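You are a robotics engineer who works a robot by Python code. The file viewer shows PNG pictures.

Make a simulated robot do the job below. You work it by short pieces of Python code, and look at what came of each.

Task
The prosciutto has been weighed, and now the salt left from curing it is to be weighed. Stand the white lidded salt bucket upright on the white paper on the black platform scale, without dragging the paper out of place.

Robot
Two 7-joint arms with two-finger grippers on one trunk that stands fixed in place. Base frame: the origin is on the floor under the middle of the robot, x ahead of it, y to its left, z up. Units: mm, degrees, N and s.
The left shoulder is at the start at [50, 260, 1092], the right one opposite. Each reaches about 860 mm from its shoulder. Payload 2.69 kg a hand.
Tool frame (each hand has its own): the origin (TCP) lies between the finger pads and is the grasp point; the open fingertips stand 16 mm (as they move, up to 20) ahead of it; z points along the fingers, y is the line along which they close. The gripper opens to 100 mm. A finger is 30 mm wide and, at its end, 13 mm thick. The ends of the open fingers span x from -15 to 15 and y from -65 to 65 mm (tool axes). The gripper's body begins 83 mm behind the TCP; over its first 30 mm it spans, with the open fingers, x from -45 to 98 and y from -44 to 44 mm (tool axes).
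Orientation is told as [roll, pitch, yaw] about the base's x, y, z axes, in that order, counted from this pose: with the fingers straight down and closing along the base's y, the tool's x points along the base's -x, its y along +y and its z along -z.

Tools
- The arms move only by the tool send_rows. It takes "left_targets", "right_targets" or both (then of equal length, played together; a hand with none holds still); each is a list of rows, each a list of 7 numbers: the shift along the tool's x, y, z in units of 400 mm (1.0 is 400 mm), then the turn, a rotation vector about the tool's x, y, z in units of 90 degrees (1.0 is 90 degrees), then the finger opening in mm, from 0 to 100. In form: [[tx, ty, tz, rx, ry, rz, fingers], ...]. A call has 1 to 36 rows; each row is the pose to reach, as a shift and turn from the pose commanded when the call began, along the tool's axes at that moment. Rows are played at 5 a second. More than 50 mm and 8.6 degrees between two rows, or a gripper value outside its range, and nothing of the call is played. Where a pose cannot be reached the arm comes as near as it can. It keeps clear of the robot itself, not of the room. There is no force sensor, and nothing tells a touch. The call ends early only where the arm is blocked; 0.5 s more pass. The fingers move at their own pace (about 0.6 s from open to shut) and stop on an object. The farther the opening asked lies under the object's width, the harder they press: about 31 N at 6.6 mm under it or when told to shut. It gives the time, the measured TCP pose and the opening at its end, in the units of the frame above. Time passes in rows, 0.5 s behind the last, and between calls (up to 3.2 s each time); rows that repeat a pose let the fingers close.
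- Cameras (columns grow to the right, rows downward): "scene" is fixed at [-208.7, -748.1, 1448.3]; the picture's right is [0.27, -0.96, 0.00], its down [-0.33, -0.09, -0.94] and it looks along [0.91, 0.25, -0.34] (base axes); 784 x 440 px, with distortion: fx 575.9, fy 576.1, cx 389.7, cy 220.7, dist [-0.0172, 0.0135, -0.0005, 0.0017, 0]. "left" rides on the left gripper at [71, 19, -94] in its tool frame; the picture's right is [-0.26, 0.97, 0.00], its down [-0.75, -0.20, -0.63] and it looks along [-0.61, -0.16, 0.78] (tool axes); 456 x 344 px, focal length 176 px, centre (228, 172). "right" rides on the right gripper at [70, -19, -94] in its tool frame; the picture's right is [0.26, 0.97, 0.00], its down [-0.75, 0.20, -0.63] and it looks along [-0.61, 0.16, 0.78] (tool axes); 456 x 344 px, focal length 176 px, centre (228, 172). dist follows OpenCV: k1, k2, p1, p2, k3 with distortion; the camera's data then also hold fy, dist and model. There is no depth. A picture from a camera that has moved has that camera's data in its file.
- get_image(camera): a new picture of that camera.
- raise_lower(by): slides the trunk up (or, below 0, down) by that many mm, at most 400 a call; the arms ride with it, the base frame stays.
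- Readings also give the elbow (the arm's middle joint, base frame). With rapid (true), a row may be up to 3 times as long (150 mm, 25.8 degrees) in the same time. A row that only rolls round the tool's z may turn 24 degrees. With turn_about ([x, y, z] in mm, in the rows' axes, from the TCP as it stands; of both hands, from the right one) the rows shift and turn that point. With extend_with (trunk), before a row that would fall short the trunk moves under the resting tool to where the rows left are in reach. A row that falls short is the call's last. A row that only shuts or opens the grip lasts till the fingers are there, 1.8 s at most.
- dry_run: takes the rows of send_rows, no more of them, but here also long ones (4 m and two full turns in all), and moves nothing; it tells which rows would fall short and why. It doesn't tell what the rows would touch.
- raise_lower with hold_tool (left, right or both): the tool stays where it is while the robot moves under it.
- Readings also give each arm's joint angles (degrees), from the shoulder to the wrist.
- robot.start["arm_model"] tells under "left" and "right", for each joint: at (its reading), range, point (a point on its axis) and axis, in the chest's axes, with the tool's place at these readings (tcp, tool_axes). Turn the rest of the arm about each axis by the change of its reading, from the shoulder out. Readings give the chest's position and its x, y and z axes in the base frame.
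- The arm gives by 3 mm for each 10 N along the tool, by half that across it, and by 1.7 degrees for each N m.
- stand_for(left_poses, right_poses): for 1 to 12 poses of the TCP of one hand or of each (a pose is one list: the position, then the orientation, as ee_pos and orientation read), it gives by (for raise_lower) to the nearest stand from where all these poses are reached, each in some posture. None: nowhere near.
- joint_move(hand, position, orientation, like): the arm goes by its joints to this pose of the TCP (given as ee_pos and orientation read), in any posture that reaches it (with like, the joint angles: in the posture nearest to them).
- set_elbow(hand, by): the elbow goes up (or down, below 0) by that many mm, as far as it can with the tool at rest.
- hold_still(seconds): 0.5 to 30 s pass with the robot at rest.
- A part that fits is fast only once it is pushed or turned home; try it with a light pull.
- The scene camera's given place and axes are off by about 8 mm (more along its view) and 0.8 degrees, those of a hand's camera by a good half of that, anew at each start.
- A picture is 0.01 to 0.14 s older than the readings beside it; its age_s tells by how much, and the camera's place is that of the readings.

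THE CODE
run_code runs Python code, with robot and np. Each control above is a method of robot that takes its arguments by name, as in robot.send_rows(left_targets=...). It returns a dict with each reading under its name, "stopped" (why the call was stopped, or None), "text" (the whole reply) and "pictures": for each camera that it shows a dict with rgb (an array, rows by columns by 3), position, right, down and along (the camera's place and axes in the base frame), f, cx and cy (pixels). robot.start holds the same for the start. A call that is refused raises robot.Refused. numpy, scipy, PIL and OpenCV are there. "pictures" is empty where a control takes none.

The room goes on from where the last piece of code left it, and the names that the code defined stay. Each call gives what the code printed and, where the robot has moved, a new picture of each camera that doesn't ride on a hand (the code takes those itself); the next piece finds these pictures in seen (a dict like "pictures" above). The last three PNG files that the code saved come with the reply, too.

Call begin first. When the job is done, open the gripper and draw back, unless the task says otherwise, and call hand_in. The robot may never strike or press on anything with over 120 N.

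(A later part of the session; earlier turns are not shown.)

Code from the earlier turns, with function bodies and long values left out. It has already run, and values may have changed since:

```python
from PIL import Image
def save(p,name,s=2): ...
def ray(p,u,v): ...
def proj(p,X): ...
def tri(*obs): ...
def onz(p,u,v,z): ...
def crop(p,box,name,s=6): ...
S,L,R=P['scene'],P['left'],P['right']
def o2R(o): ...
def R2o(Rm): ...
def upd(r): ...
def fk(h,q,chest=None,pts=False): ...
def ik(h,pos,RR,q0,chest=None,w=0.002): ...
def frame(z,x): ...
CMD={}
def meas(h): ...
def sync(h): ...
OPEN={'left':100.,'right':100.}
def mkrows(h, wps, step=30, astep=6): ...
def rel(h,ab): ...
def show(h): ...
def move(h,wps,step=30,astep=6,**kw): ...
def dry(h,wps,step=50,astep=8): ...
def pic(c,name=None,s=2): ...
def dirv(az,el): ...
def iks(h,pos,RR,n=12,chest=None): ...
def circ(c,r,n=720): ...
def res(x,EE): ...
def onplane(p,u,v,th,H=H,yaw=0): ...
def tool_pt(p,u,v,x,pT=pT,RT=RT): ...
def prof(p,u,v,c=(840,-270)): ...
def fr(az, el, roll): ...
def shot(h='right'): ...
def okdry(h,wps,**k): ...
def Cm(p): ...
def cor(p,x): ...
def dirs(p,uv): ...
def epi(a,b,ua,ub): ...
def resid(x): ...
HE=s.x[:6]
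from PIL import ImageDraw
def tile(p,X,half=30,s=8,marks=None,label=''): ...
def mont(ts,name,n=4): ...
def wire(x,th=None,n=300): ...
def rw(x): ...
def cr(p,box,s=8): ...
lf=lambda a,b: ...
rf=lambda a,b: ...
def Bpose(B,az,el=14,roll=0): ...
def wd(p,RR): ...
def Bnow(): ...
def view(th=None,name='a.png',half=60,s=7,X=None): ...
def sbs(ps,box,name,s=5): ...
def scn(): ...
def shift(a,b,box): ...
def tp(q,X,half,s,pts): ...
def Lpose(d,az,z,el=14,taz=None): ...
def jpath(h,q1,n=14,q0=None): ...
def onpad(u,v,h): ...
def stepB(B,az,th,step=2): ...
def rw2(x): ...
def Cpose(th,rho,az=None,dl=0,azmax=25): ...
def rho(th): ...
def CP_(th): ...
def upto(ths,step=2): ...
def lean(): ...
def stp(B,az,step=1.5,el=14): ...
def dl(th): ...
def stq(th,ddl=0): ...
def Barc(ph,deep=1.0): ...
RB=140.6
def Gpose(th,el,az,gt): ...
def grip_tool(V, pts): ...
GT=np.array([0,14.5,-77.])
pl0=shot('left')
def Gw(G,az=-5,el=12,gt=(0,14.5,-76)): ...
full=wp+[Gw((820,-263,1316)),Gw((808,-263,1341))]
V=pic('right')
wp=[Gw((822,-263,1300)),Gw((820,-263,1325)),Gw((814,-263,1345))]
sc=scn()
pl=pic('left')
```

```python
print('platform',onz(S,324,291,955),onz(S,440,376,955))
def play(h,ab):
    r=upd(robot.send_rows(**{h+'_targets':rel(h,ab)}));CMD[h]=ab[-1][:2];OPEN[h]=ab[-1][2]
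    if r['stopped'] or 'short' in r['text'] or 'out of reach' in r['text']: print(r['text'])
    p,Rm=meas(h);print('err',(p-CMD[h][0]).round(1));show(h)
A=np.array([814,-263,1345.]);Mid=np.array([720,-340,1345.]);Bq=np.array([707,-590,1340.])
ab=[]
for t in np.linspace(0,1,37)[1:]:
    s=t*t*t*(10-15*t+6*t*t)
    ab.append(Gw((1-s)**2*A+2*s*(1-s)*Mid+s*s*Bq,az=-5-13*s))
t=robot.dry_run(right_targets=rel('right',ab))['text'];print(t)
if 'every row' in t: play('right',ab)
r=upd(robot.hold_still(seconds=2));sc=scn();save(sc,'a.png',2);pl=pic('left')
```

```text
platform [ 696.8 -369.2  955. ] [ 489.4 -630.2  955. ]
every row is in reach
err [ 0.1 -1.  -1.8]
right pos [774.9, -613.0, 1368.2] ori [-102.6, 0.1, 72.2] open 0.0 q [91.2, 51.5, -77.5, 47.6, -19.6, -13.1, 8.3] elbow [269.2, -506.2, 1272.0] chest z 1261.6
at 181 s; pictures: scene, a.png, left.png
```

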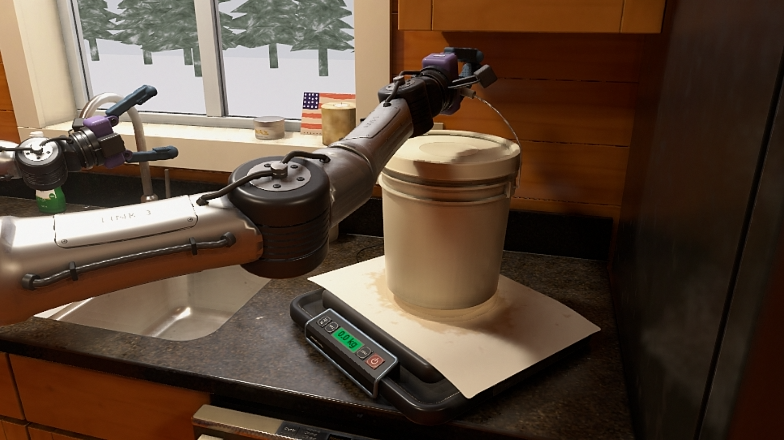

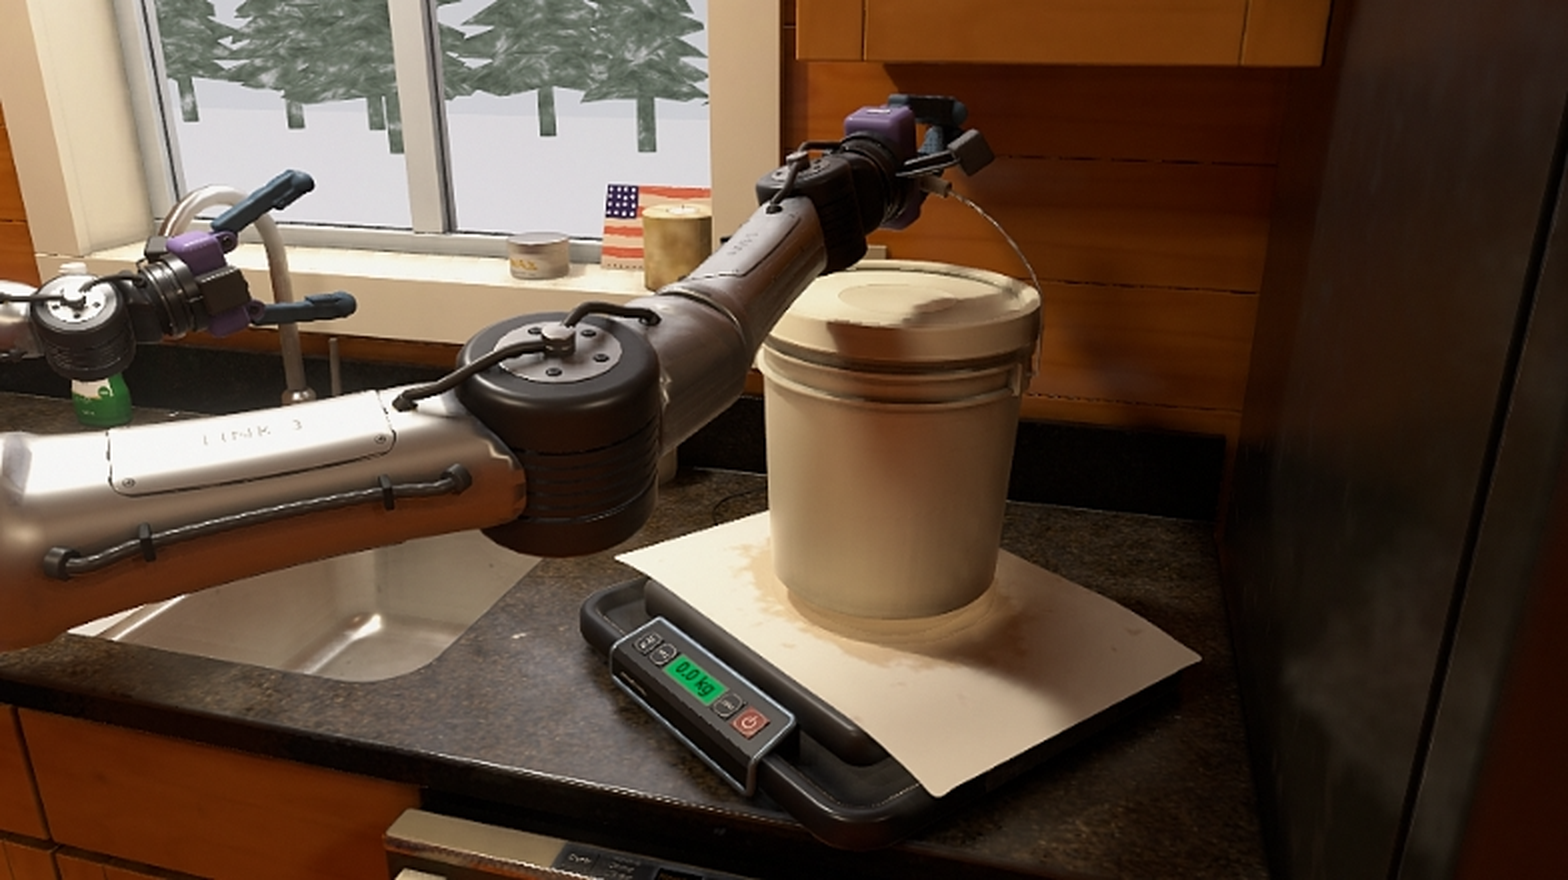

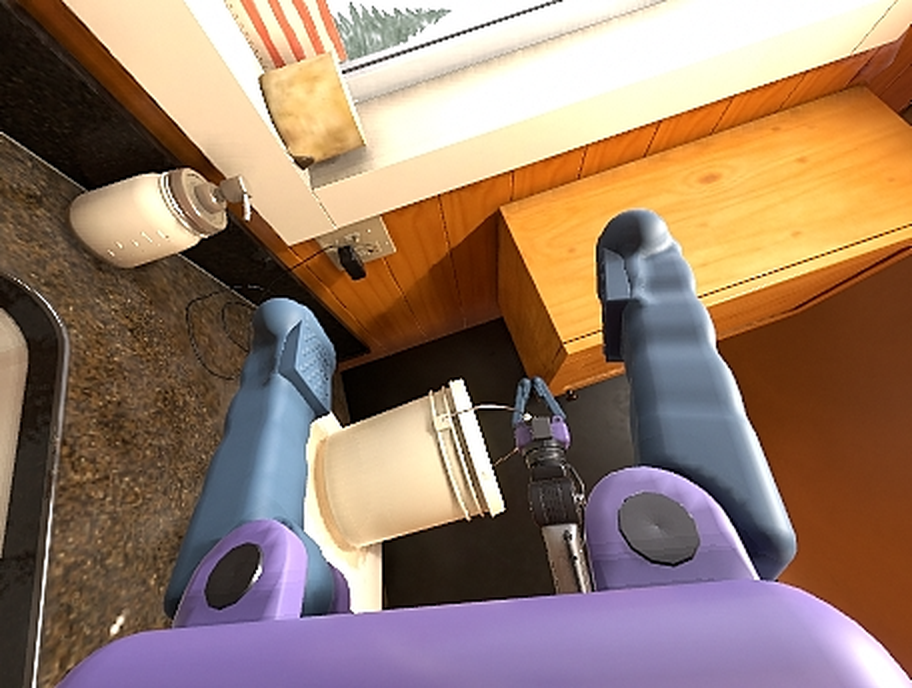

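```python
a=scn()
for i in range(3):
    r=upd(robot.hold_still(seconds=0.7));b=scn();print('swing',shift(a,b,(375,250,515,315)))
r=move('right',[Gw((707,-590,1314),az=-18)],step=3)
s1=scn()
r=move('right',[Gw((707,-590,1301),az=-18)],step=1)
r=upd(robot.hold_still(seconds=1));show('right');s2=scn()
sbs([s1,s2],(290,220,610,420),'a.png',3);V=pic('right')
print('paper corners',[shift(S,s2,b) for b in ((580,315,615,345),(450,380,490,410))],onz(s2,308,278.5,962))
```

```text
swing (array([-0.03, -0.  ], dtype=float32), 1.0)
swing (array([-0.03, -0.  ], dtype=float32), 1.0)
swing (array([-0.03, -0.01], dtype=float32), 1.0)
err [-0.2 -0.1 -0.7] rot [-0.1 -0.2  0.2]
right pos [774.6, -612.1, 1343.3] ori [-102.2, 0.0, 72.2] open 0.0 q [86.3, 51.6, -72.6, 48.4, -25.0, -13.4, 11.1] elbow [267.7, -506.8, 1252.4] chest z 1261.4
err [-0.   0.6 -1.1] rot [-0.  -0.1  0.2]
right pos [774.8, -611.4, 1329.9] ori [-102.1, 0.0, 72.2] open 0.0 q [83.0, 51.7, -69.9, 49.0, -30.9, -13.8, 15.7] elbow [269.1, -509.3, 1247.5] chest z 1266.6
right pos [775.7, -610.6, 1333.0] ori [-102.2, 0.0, 72.3] open 0.0 q [83.5, 51.6, -70.4, 48.8, -30.2, -13.7, 15.2] elbow [270.9, -507.7, 1247.0] chest z 1266.6
paper corners [(array([0.06, 0.04], dtype=float32), 0.997), (array([0.09, 0.01], dtype=float32), 0.999)] [ 725.5 -324.8  962. ]
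at 189 s; pictures: scene, a.png, right.png
```

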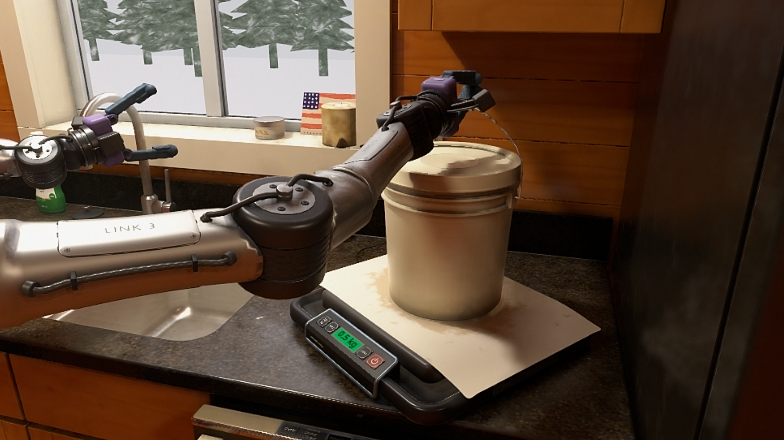

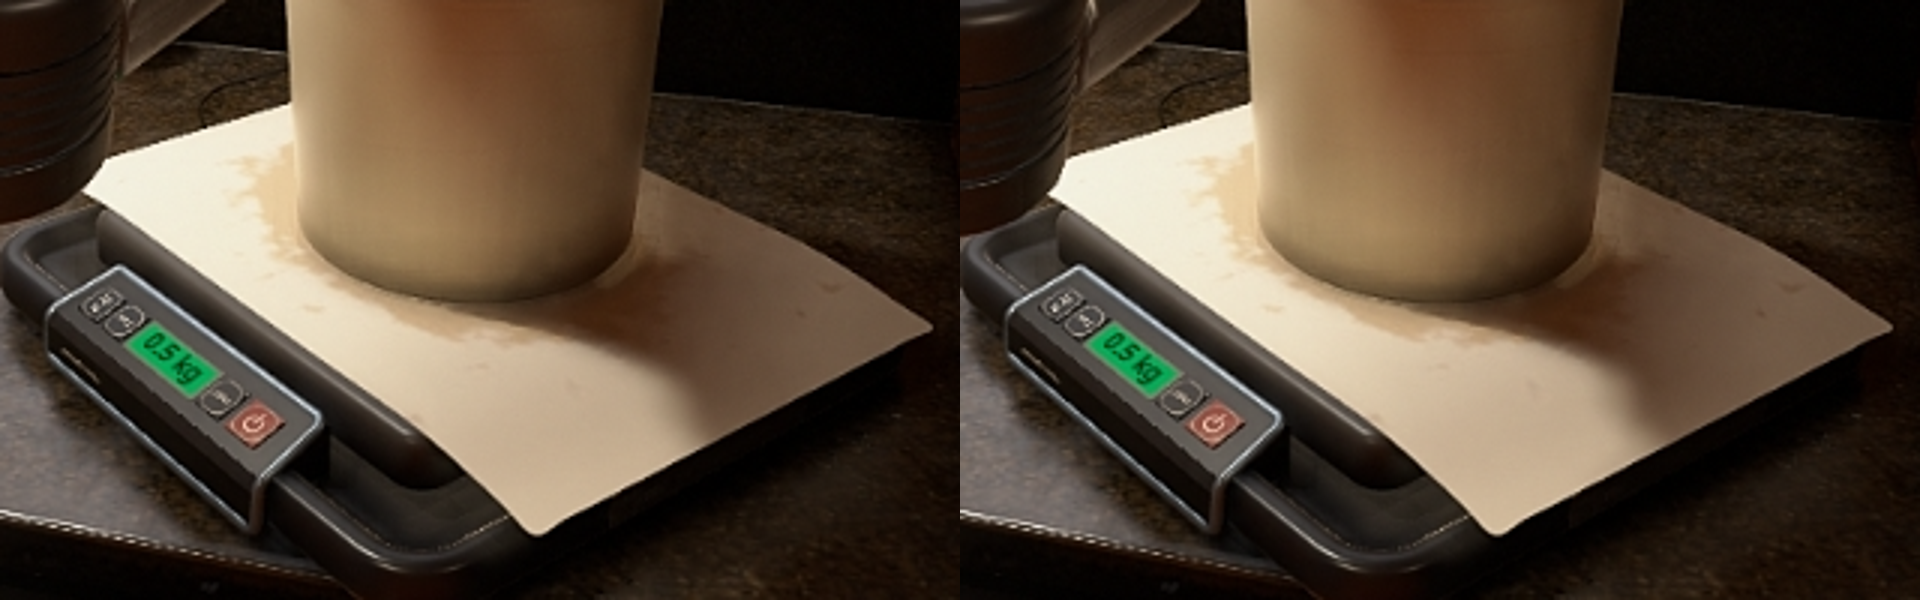

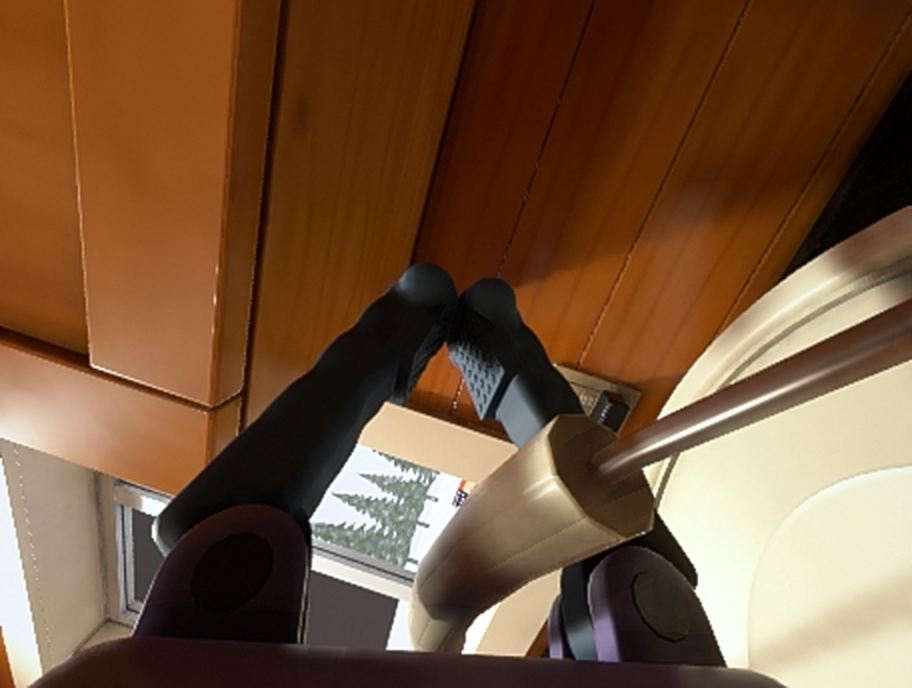

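```python
V=cor(shot(),HE);p,RR=meas('right')
g=grip_tool(V,[(600/2,466/2),(432/2,640/2)]);print(g,[(p+RR@x).round(1) for x in g])
sc=scn();crop(sc,(370,125,535,335),'a.png',6)
im=Image.fromarray(V['rgb']).resize((1368,1032),Image.BICUBIC);dr=ImageDraw.Draw(im)
for z,col in ((1210,(255,0,0)),(1220,(0,255,0))):
    C=circ((708,-589,z),116,200);k=((C-V['position'])@V['along'])>5
    for a,b in proj(V,C[k])*3: dr.ellipse((a-2,b-2,a+2,b+2),fill=col)
im.save('right.png')
```

```text
[array([ 40. ,   7.6, -69.9]), array([-40.5,   5.3, -69.8])] [array([ 700. , -628.4, 1310.8]), array([ 724.1, -551.6, 1313.1])]
at 189 s; pictures: a.png, right.png
```

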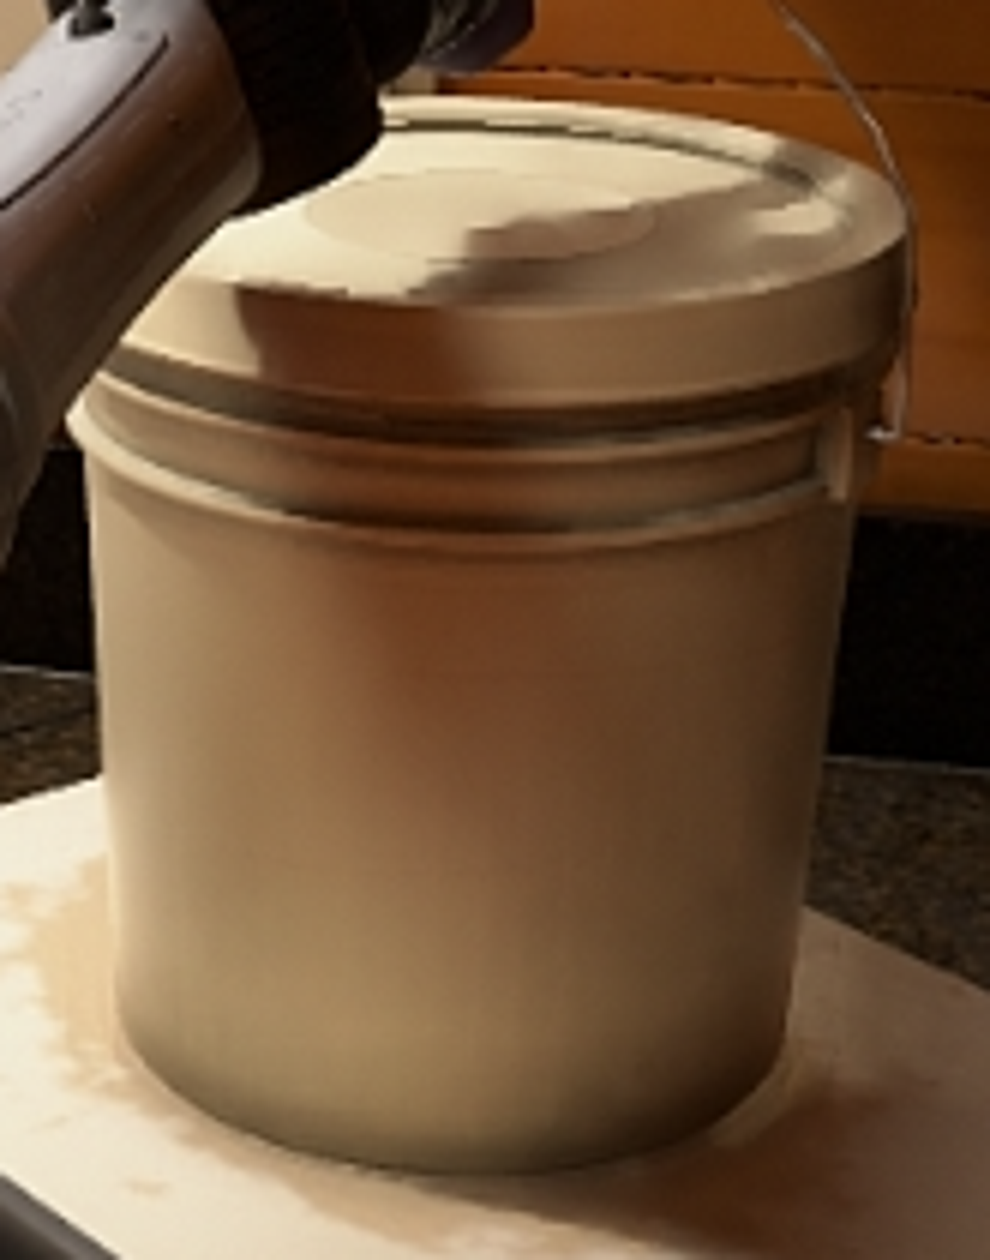

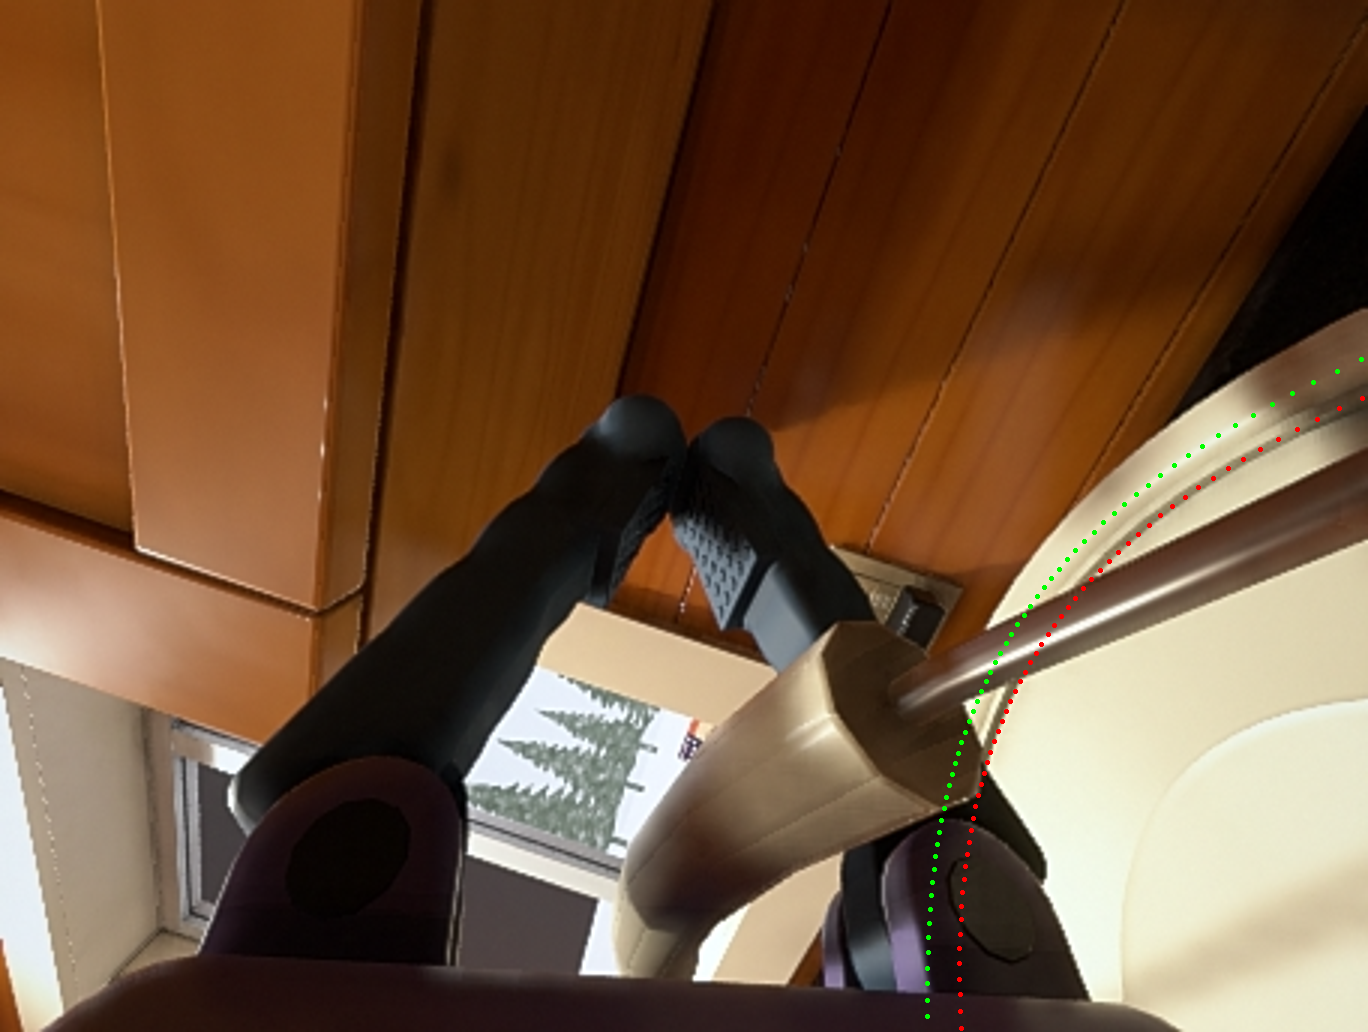

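```python
HC=np.array([713,-591,1176.5]);YW=-17.7
p,RR=meas('right');print('grip now in tool',RR.T@(HC+RB*dirv(YW,90)-p))
w1=[(*Gpose(88,9,-18,(0,7,-76)),0),(*Gpose(84,6,-18,(0,9,-76)),0)]
w2=[(*Gpose(65,0,-19,(0,21,-5)),55)]
w3=[(*Gpose(th,el,az,(0,21,zt)),55) for th,el,az,zt in ((57,0,-20,-4),(49,-1,-21,-2),(42,-2,-22,1),(37,-3,-23,4))]
print([round(wd(p,RR),1) for p,RR,_ in w1+w2+w3])
if okdry('right',w1+w2+w3):
    r=move('right',w1,step=2,astep=1)
    r=upd(robot.hold_still(seconds=1));V1=shot()
    r=move('right',w2,step=2,astep=1)
    r=upd(robot.hold_still(seconds=1));V2=shot()
    sbs([V1,V2],(0,0,456,344),'a.png',2)
```

```text
grip now in tool [  0.39070789   1.65879181 -67.56741639]
[np.float64(621.6), np.float64(631.0), np.float64(606.0), np.float64(620.5), np.float64(633.3), np.float64(642.0), np.float64(646.8)]
err [-0.3  0.  -0.1] rot [ 0.1 -0.   0.1]
right pos [797.7, -618.5, 1333.1] ori [-96.0, -0.1, 72.1] open 0.0 q [94.2, 46.1, -88.8, 37.0, -9.2, -8.9, 6.7] elbow [291.7, -481.7, 1284.7] chest z 1266.6
err [-0.8 -0.   0.6] rot [-0.2  0.2 -0.2]
right pos [773.5, -610.7, 1325.5] ori [-89.9, 0.2, 70.8] open 54.5 q [105.2, 52.0, -109.0, 50.7, 13.7, -16.4, -2.4] elbow [262.1, -510.1, 1318.5] chest z 1266.6
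at 198 s; pictures: scene, a.png
```

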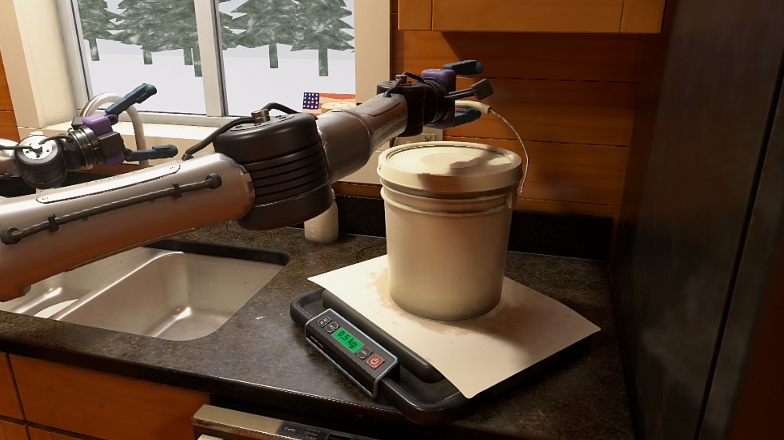

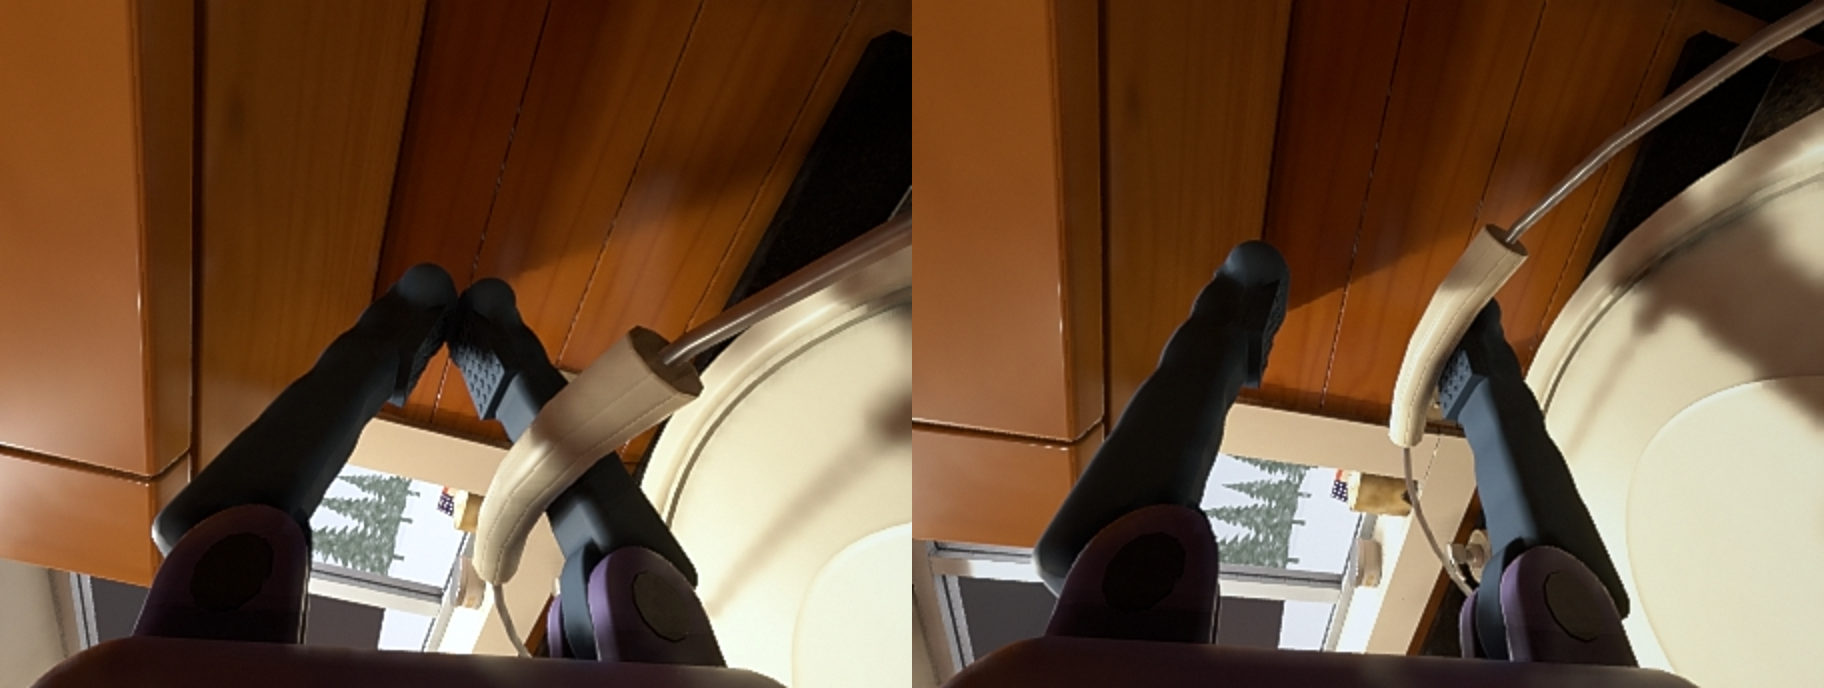

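```python
if okdry('right',w3): r=move('right',w3,step=3,astep=1)
V=pic('right');sc=scn();crop(sc,(360,70,560,230),'a.png',5);print('bucket',shift(s2,sc,(385,250,515,325)))
```

```text
err [ 0.6  0.3 -0.3] rot [-0.1 -0.2 -0. ]
right pos [817.9, -623.7, 1282.0] ori [-87.2, 0.0, 67.0] open 54.4 q [97.8, 36.1, -116.0, 22.3, 26.7, -7.3, -4.2] elbow [324.2, -438.3, 1296.0] chest z 1266.6
bucket (array([-0.16,  0.07], dtype=float32), 0.937)
at 203 s; pictures: scene, right.png, a.png
```

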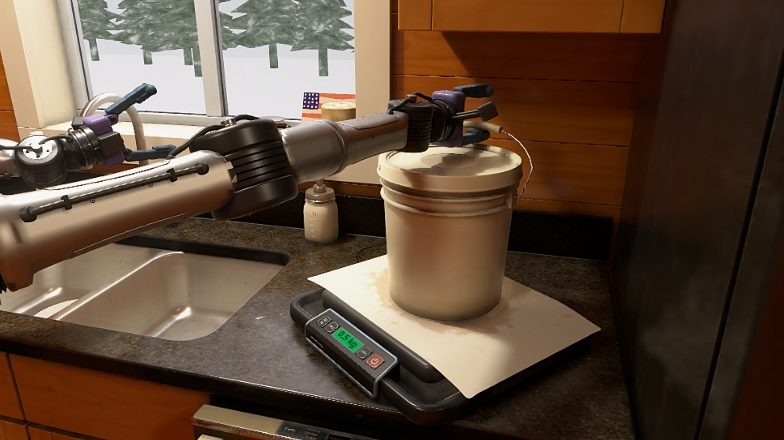

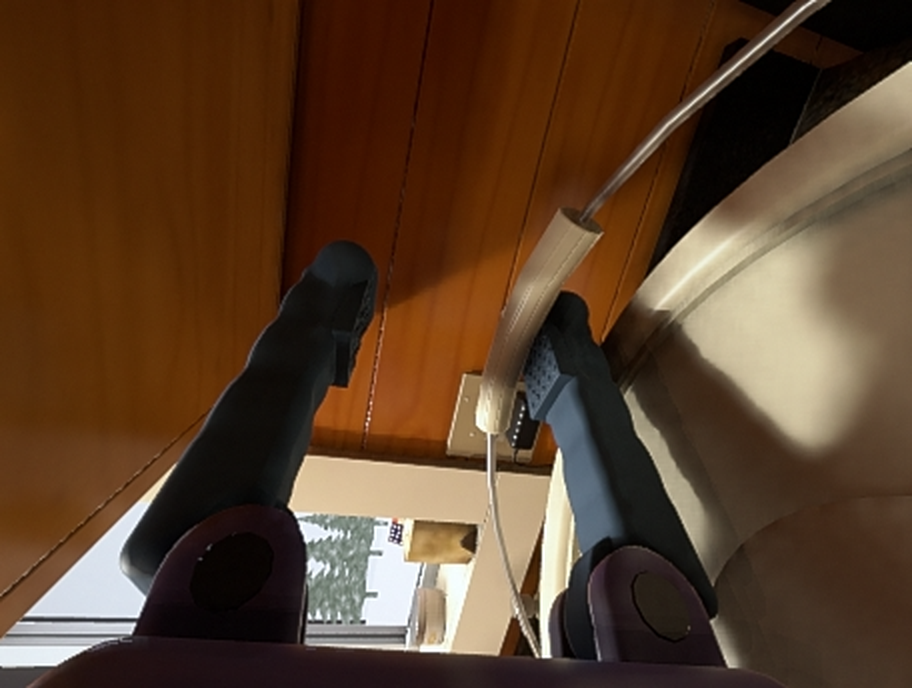

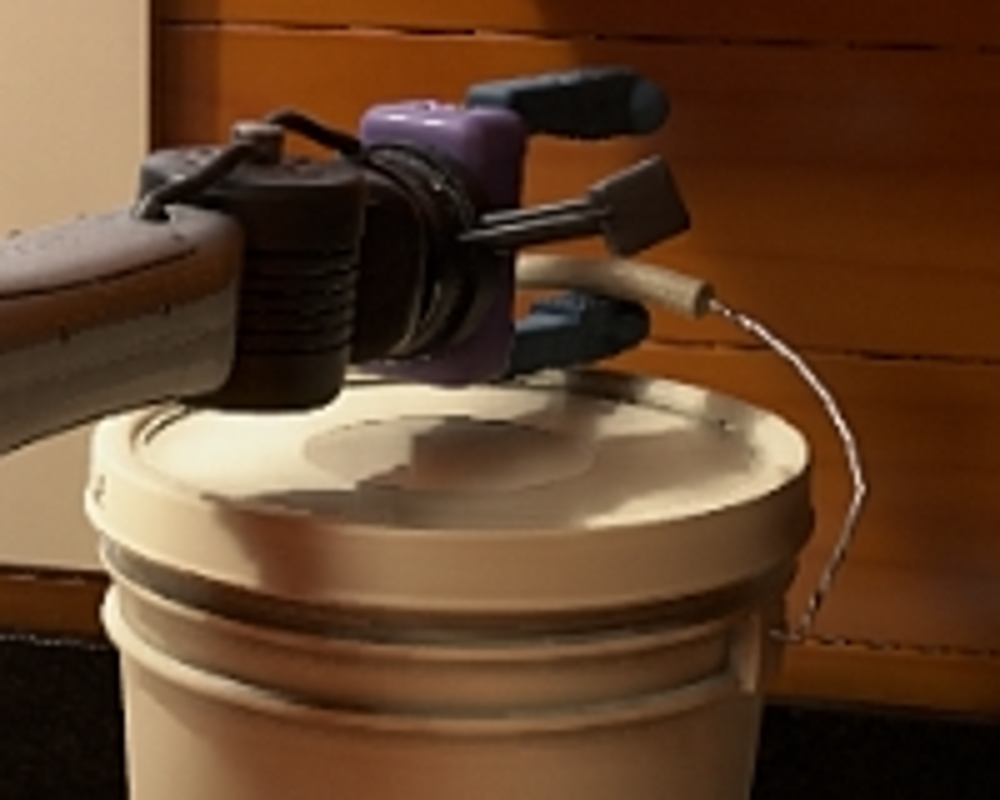

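```python
p0,R0_=CMD['right'];e=dirv(-21,0)
r=move('right',[(p0-35*e+[0,0,0.5],R0_,55)],step=2)
r=upd(robot.hold_still(seconds=1.5));sA=scn()
wp=[(p0-70*e+[0,0,25],R0_,55),((620,-540,1330),fr(-15,-3,0),100)]
if okdry('right',wp): r=move('right',wp,step=15,astep=3)
sc=scn();sbs([sA,sc],(280,60,620,420),'a.png',2)
print('bucket',shift(s2,sc,(385,250,515,325)),'paper',[shift(S,sc,b) for b in ((580,315,615,345),(450,380,490,410),(300,270,330,288))])
```

```text
err [-0.4 -0.9 -0.2] rot [-0.1  0.2  0.1]
right pos [784.2, -612.4, 1282.6] ori [-86.9, 0.2, 67.1] open 54.4 q [101.0, 49.0, -108.8, 47.6, 13.6, -20.1, -0.3] elbow [277.3, -496.5, 1303.9] chest z 1266.6
err [ 1.5  0.7 -1.3] rot [0.  0.1 0.1]
right pos [621.5, -539.3, 1328.7] ori [-86.9, 0.0, 75.1] open 99.5 q [120.4, 79.9, -111.8, 101.5, 21.1, -37.3, -15.7] elbow [119.8, -584.3, 1297.2] chest z 1266.6
bucket (array([-0.04,  0.03], dtype=float32), 0.986) paper [(array([ 0.12, -0.07], dtype=float32), 0.994), (array([ 0.02, -0.03], dtype=float32), 0.999), None]
at 212 s; pictures: scene, a.png
```

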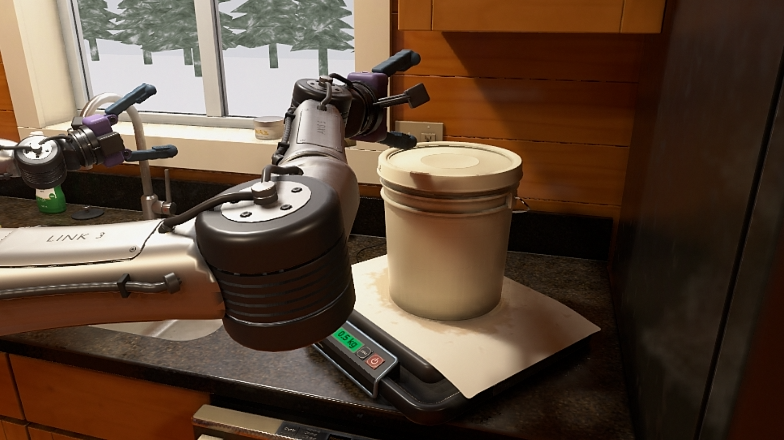

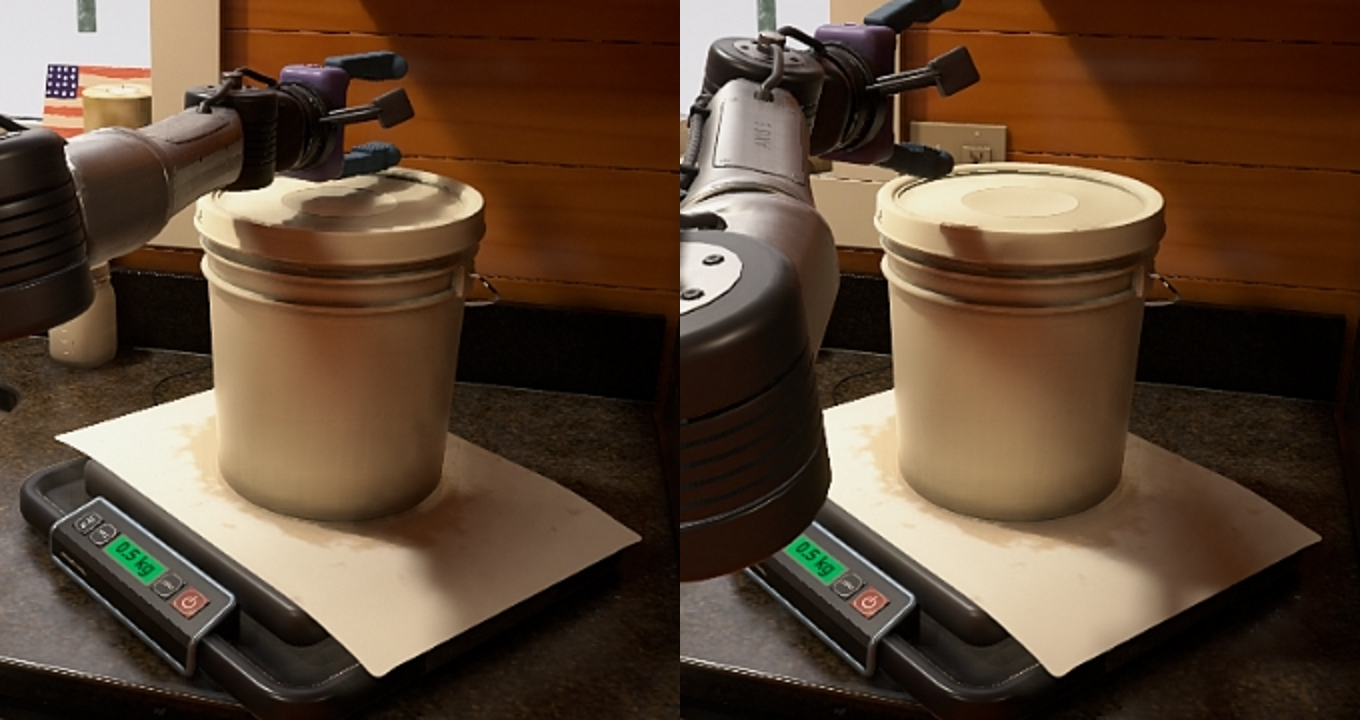

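```python
wp=[((600,60,1290),CMD['left'][1],100)]
if okdry('left',wp): r=move('left',wp,step=20)
wp=[((560,-400,1370),fr(-20,-10,45),100)]
if okdry('right',wp): r=move('right',wp,step=20,astep=5)
r=upd(robot.hold_still(seconds=2))
sc=scn();save(sc,'a.png',2);V=pic('right')
print('bucket',shift(s2,sc,(385,250,515,325)),'paper',[shift(S,q,b) for q,b in ((sc,(580,315,615,345)),(sc,(450,380,490,410)),(sA,(300,270,330,288)))],'sill',shift(S,sA,(250,112,290,142)))
```

```text
err [ 0.8 -1.5  1.2] rot [-0.2  0.2  0.1]
left pos [600.8, 58.5, 1291.2] ori [101.9, -0.3, -121.9] open 100.1 q [101.5, 39.7, -106.6, 113.0, -25.1, -45.9, 29.9] elbow [313.6, 455.6, 1313.3] chest z 1264.1
err [0.1 1.5 0.8] rot [-0.1  0.1  0.2]
right pos [560.1, -398.5, 1370.8] ori [-75.9, 44.3, 80.1] open 99.5 q [134.7, 68.8, -114.5, 120.7, 35.3, -71.7, -56.5] elbow [155.4, -562.2, 1356.7] chest z 1267.2
bucket (array([0.17, 0.04], dtype=float32), 0.989) paper [(array([ 0.13, -0.14], dtype=float32), 0.992), (array([0.47, 0.22], dtype=float32), 0.957), (array([-0.49, -0.27], dtype=float32), 0.943)] sill (array([ 9.72, -5.28], dtype=float32), 0.343)
at 219 s; pictures: scene, a.png, right.png
```

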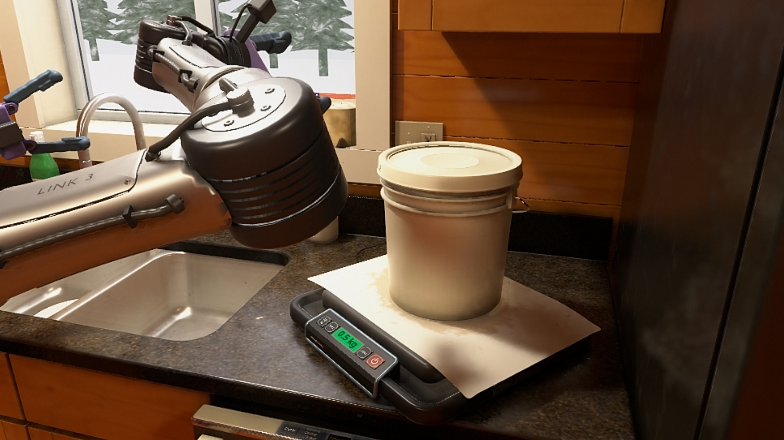

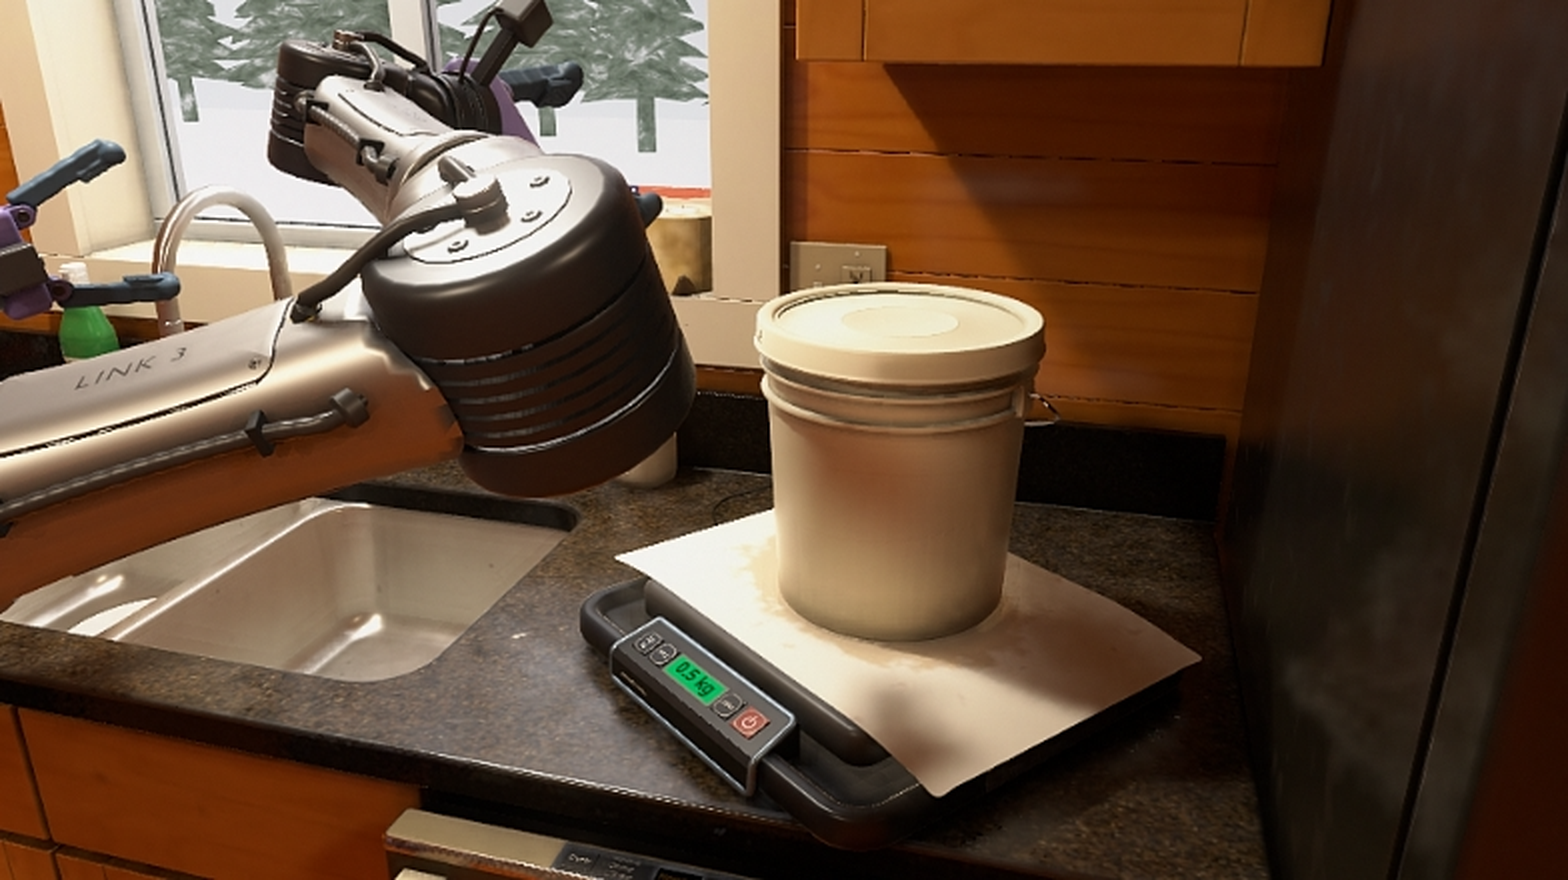

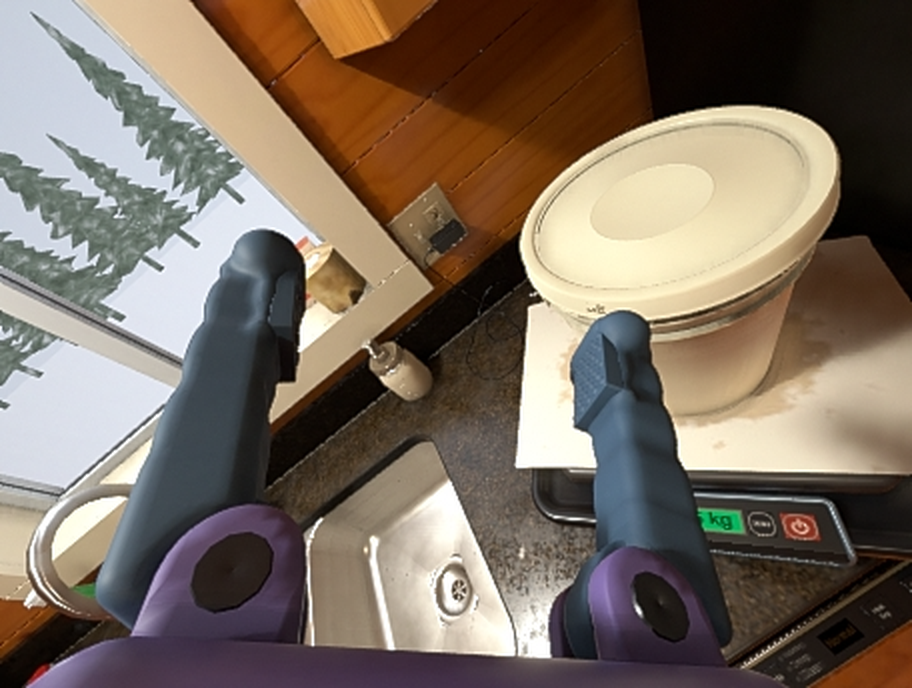

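Request:
hand_in()

```text
Handed in.
```

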